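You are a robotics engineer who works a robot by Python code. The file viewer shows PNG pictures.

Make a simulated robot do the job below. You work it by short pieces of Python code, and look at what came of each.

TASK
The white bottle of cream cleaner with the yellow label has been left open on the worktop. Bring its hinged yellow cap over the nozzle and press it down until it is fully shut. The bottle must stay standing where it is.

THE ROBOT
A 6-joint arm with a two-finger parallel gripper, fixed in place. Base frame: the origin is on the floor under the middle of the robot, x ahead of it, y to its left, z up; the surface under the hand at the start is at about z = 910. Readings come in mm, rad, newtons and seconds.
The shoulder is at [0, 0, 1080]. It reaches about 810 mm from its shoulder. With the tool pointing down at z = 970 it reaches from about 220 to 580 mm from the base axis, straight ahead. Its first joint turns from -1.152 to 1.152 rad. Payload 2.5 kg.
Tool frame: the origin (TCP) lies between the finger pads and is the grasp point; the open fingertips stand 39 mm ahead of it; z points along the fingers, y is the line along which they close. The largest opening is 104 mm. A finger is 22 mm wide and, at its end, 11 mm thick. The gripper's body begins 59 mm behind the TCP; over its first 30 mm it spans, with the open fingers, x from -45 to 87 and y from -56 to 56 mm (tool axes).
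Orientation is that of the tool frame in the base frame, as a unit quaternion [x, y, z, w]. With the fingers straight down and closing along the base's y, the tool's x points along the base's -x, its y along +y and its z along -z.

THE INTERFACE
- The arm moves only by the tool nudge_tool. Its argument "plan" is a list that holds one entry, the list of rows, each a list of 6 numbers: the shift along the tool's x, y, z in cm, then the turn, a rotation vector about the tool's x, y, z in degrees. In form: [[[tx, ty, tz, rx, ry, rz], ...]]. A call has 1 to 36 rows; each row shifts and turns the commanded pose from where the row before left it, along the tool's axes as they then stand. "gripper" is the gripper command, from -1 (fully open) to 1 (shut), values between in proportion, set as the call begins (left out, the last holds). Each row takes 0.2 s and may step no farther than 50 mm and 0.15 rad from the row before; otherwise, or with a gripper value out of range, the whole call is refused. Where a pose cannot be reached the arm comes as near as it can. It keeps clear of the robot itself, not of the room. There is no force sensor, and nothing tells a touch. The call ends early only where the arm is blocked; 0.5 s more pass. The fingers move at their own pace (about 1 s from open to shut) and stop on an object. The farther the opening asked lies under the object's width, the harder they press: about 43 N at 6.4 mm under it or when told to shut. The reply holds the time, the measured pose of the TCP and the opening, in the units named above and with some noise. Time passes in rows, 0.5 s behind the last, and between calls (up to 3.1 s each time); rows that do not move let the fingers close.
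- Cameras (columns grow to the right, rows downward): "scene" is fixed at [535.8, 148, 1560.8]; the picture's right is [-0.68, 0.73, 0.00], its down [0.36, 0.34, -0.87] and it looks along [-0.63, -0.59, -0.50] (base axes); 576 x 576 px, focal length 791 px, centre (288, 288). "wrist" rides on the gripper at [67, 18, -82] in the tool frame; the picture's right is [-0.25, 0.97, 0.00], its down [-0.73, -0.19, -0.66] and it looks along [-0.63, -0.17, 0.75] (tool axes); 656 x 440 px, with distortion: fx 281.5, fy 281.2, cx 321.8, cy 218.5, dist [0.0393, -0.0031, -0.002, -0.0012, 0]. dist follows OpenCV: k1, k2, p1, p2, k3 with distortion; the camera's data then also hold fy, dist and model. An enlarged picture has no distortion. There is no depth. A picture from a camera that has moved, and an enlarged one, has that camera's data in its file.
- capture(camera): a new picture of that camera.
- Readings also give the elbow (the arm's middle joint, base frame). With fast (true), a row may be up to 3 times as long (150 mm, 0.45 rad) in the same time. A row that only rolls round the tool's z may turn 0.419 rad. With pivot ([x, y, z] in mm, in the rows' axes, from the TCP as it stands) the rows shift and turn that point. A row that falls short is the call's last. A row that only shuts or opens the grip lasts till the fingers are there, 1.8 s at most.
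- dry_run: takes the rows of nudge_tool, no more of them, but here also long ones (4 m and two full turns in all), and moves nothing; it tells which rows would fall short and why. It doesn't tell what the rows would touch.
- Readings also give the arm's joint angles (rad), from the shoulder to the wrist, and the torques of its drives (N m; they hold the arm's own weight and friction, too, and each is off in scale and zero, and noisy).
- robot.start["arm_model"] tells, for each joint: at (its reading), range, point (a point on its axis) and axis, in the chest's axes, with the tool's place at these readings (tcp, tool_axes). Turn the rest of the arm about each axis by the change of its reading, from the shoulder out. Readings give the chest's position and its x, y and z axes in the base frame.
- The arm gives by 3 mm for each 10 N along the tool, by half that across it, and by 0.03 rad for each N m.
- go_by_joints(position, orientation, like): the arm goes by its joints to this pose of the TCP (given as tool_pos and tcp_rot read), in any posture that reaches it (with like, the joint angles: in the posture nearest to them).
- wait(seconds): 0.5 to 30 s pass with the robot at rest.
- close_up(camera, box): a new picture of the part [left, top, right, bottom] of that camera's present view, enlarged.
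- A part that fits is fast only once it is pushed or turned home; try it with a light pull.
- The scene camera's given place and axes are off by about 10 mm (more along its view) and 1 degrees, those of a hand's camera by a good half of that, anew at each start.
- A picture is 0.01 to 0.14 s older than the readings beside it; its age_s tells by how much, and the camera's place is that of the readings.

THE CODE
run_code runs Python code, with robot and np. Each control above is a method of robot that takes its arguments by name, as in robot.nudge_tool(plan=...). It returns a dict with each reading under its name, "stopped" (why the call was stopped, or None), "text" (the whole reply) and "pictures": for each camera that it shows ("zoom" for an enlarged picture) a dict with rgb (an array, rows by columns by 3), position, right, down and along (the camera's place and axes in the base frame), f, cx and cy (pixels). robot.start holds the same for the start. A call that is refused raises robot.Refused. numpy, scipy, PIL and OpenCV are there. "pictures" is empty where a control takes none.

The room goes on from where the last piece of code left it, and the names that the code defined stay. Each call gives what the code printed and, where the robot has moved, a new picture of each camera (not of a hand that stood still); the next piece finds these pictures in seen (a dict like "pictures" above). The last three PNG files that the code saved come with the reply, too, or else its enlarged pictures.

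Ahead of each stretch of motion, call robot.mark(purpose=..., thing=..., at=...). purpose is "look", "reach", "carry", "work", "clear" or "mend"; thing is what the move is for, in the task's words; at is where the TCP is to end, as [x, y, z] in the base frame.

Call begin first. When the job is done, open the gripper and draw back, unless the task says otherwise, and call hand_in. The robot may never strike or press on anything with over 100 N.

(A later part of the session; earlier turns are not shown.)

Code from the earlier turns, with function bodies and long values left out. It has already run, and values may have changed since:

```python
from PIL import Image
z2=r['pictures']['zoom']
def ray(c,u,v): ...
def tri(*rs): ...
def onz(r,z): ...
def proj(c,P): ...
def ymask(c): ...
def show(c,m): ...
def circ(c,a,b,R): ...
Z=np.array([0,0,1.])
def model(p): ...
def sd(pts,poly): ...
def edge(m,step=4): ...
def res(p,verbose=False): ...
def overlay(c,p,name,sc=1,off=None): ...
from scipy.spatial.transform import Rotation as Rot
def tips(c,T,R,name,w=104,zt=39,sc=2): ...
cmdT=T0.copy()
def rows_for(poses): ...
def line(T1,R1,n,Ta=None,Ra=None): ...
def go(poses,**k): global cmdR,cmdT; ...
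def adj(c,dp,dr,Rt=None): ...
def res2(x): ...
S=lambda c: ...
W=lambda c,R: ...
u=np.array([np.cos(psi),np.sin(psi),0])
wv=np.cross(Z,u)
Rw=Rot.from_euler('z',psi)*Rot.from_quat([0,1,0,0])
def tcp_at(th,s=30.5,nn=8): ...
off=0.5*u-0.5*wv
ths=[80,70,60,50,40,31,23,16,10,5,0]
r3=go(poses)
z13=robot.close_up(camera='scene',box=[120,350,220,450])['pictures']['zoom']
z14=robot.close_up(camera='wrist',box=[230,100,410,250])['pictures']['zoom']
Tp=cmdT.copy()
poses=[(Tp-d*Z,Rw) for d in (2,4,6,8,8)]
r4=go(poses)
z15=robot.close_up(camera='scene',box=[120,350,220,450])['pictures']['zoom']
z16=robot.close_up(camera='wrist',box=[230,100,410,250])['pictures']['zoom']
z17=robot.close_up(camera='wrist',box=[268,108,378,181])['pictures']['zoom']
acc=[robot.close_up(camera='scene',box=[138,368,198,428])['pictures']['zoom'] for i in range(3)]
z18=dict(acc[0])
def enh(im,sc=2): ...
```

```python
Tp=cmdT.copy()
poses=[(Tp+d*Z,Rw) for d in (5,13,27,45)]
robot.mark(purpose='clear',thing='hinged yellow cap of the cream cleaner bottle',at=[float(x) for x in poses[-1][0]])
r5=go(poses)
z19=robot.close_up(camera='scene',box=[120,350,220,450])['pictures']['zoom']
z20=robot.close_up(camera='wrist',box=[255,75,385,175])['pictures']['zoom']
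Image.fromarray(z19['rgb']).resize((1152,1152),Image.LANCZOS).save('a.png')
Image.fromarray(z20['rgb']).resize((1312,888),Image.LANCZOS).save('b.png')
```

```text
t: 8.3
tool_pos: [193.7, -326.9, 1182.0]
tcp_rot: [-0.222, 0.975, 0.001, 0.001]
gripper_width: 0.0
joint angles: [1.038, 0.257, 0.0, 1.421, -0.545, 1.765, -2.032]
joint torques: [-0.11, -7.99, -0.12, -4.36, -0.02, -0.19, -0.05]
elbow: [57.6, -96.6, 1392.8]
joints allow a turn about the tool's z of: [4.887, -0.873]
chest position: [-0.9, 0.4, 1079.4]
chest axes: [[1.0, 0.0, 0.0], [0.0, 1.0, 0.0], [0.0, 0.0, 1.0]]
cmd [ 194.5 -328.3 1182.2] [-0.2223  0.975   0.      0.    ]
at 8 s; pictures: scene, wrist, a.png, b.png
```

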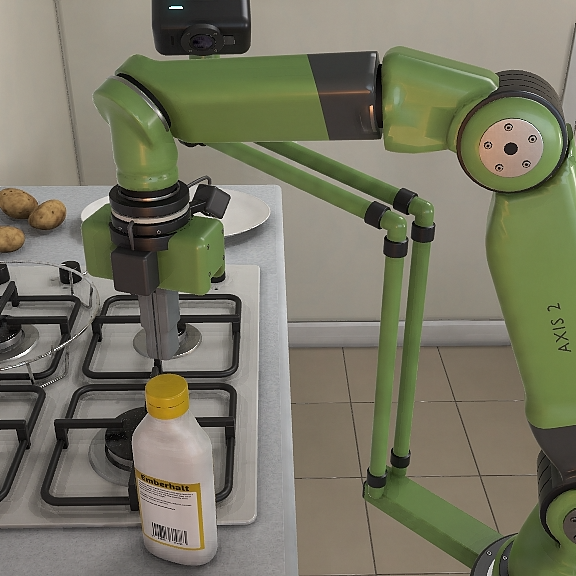

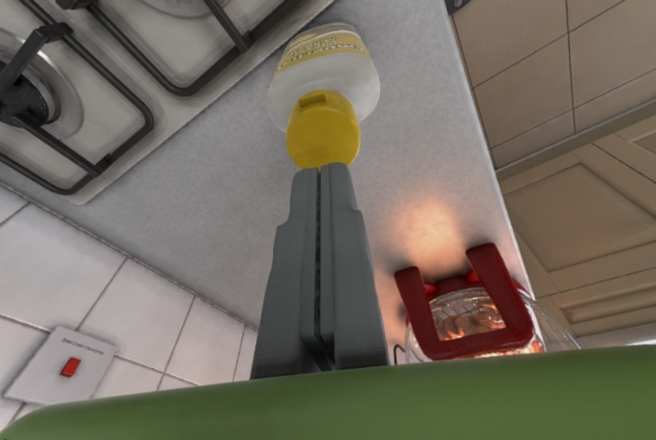

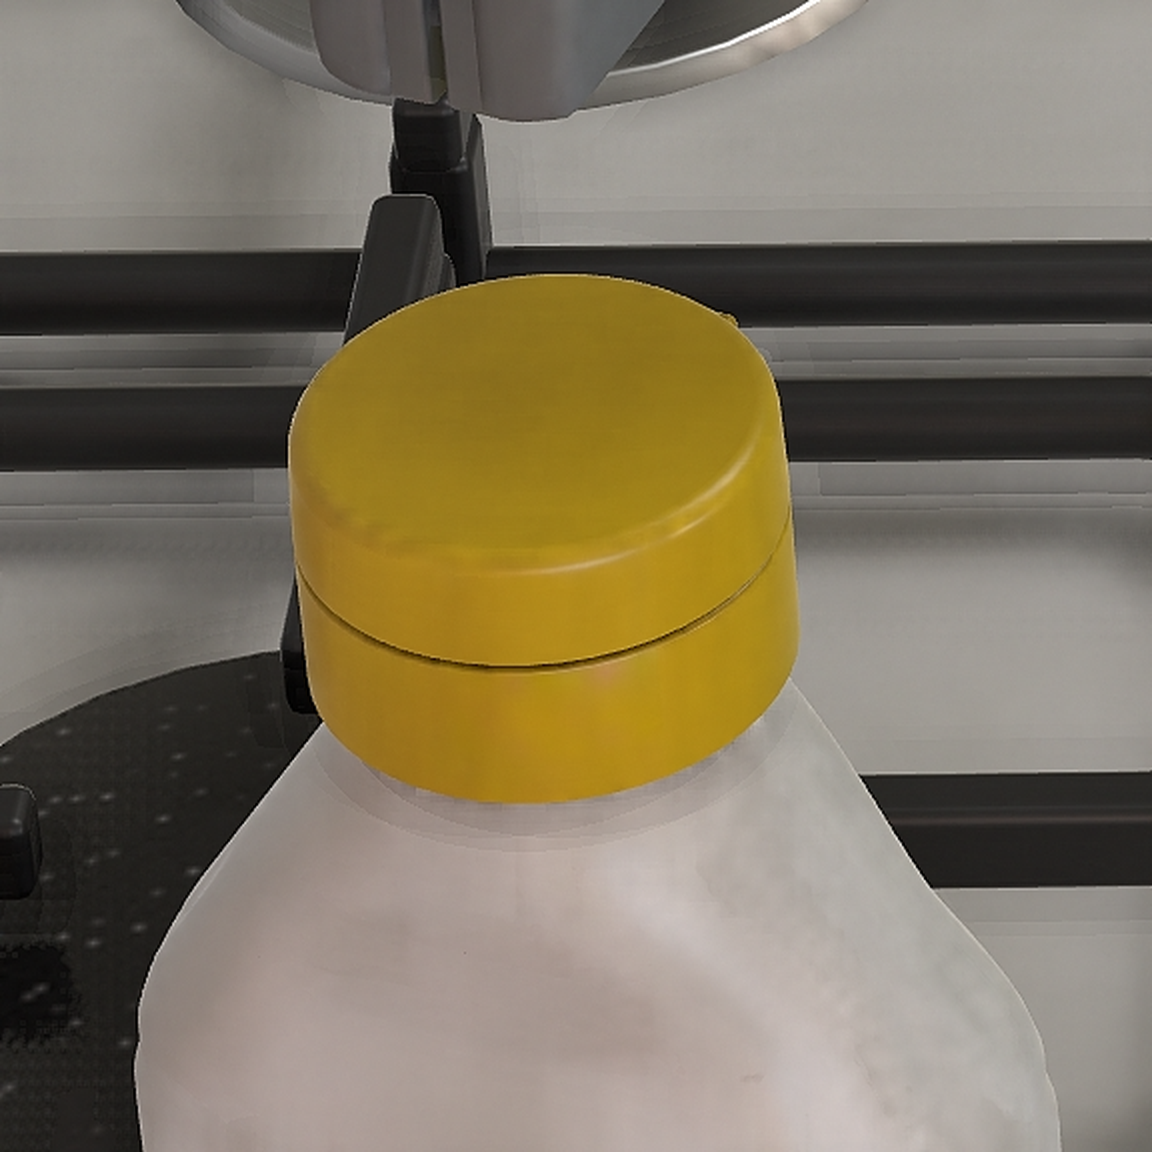

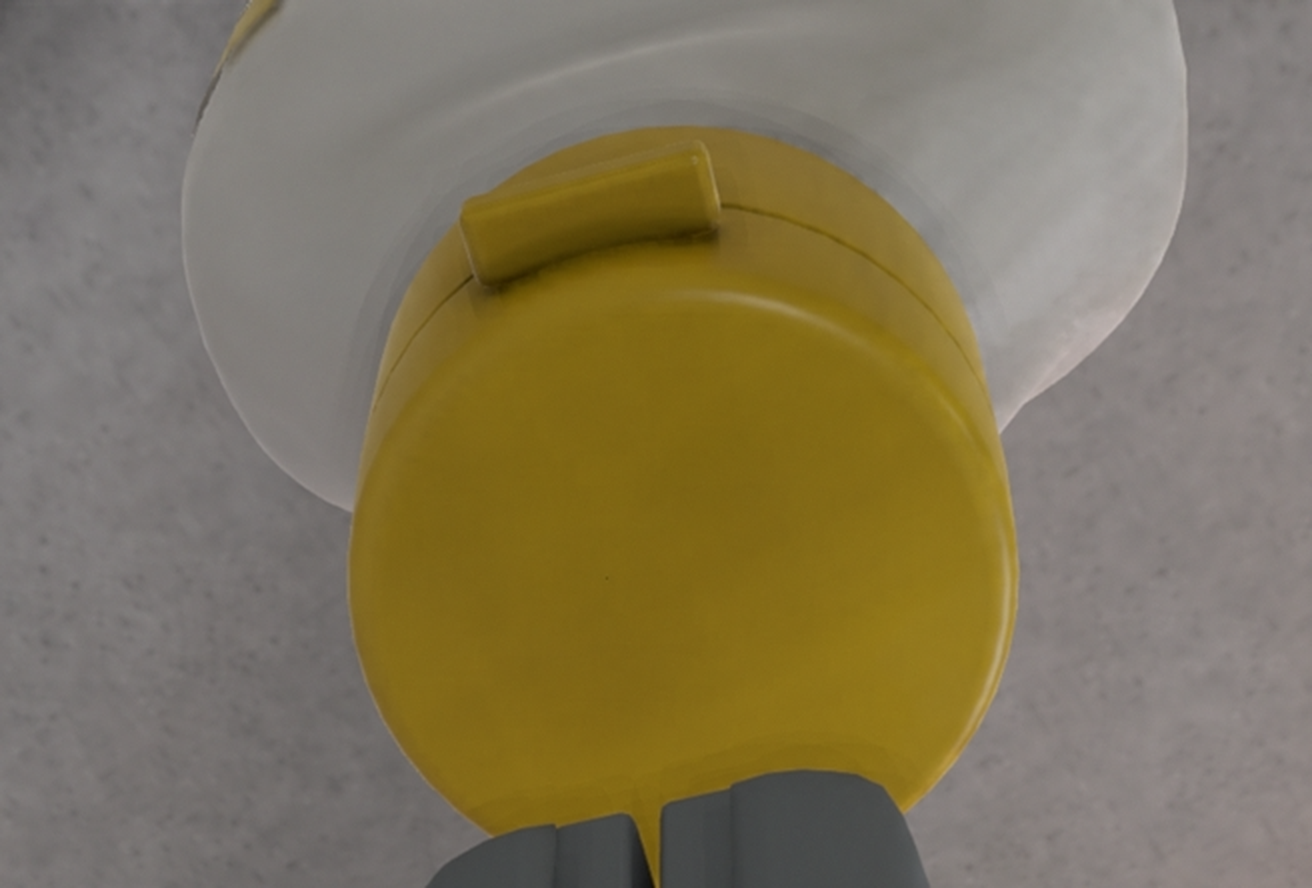

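```python
T6=np.array([190.,-300.,1255.])
robot.mark(purpose='clear',thing='cream cleaner bottle',at=[float(x) for x in T6])
r6=go(line(T6,Rw,5),gripper=-1)
z21=robot.close_up(camera='scene',box=[60,340,296,576])['pictures']['zoom']
z22=robot.close_up(camera='scene',box=[120,350,220,450])['pictures']['zoom']
Image.fromarray(np.hstack([z2['rgb'],z21['rgb']])).save('a.png')
Image.fromarray(np.hstack([z19['rgb'],z22['rgb']])).save('b.png')
```

```text
t: 9.8
tool_pos: [190.7, -300.0, 1256.7]
tcp_rot: [-0.222, 0.975, -0.002, 0.0]
gripper_width: 104.0
joint angles: [1.005, 0.195, 0.0, 1.23, -0.726, 2.119, -2.182]
joint torques: [-0.4, -6.92, -0.11, -4.56, -0.08, -0.05, -0.1]
elbow: [47.6, -78.2, 1396.9]
joints allow a turn about the tool's z of: [5.061, -0.698]
chest position: [-0.9, 0.4, 1079.4]
chest axes: [[1.0, 0.0, 0.0], [0.0, 1.0, 0.0], [0.0, 0.0, 1.0]]
cmd [ 190. -300. 1255.] [-0.2223  0.975   0.      0.    ]
at 10 s; pictures: scene, wrist, a.png, b.png
```

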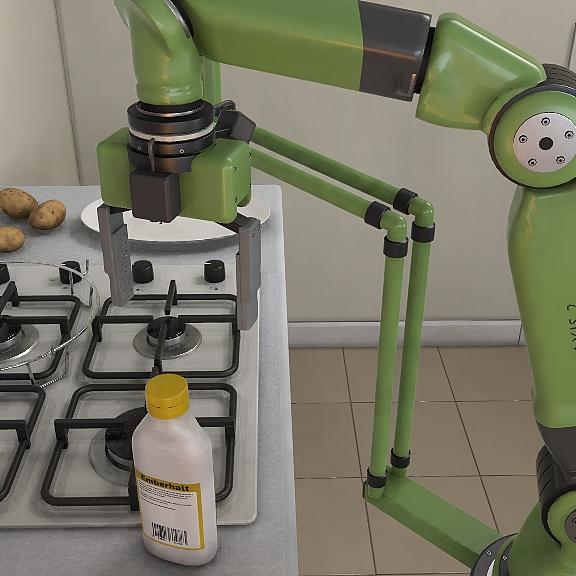

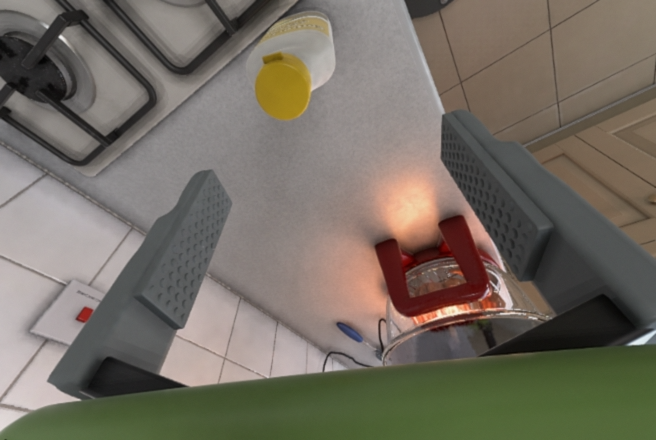

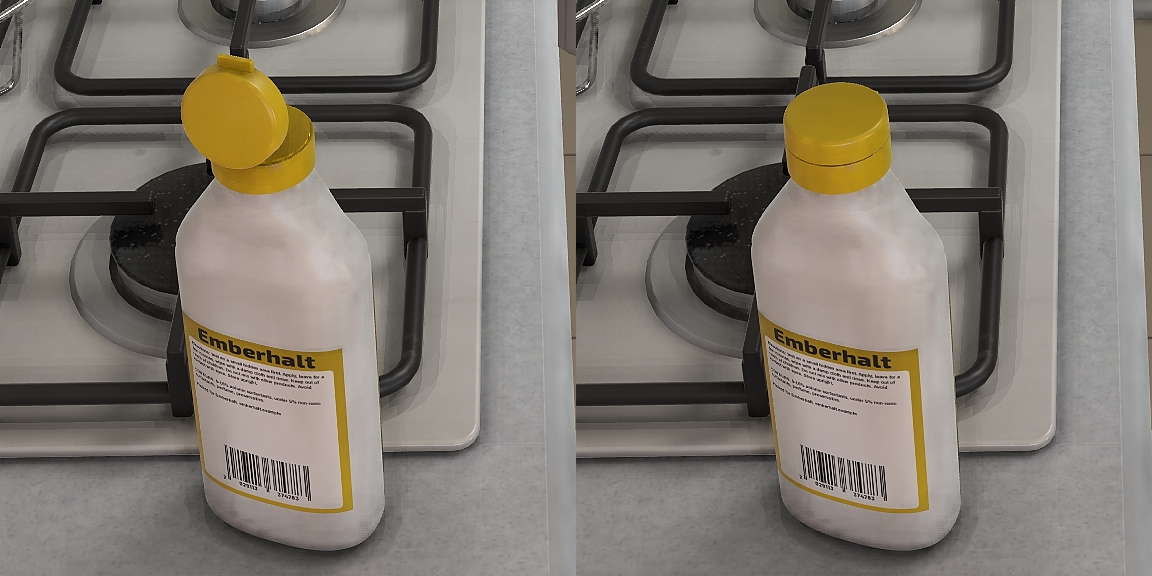

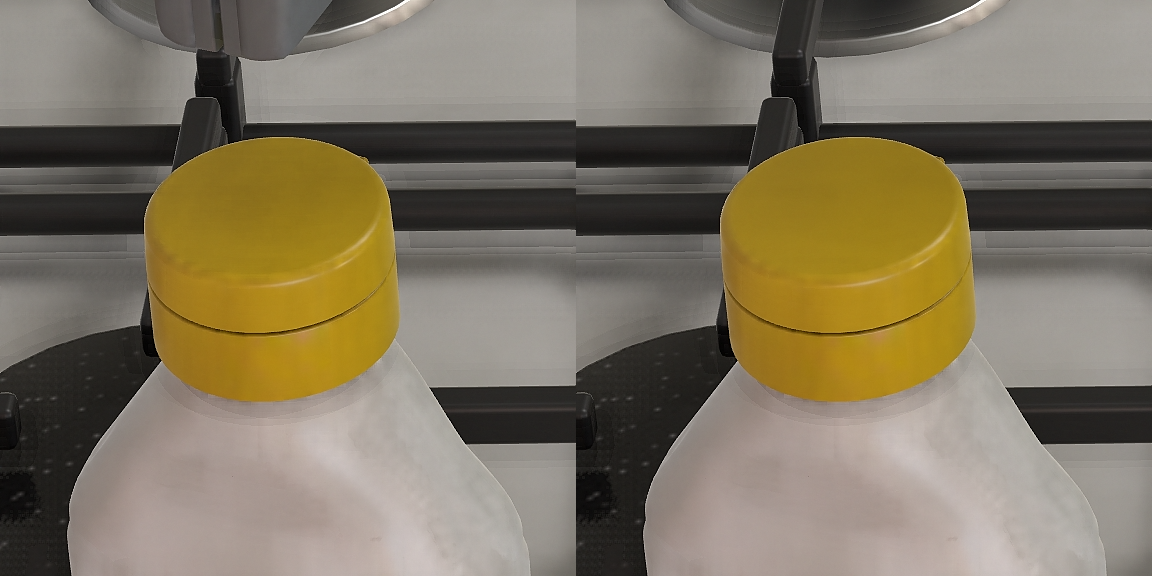

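Request:
hand_in()

```text
Handed in.
```

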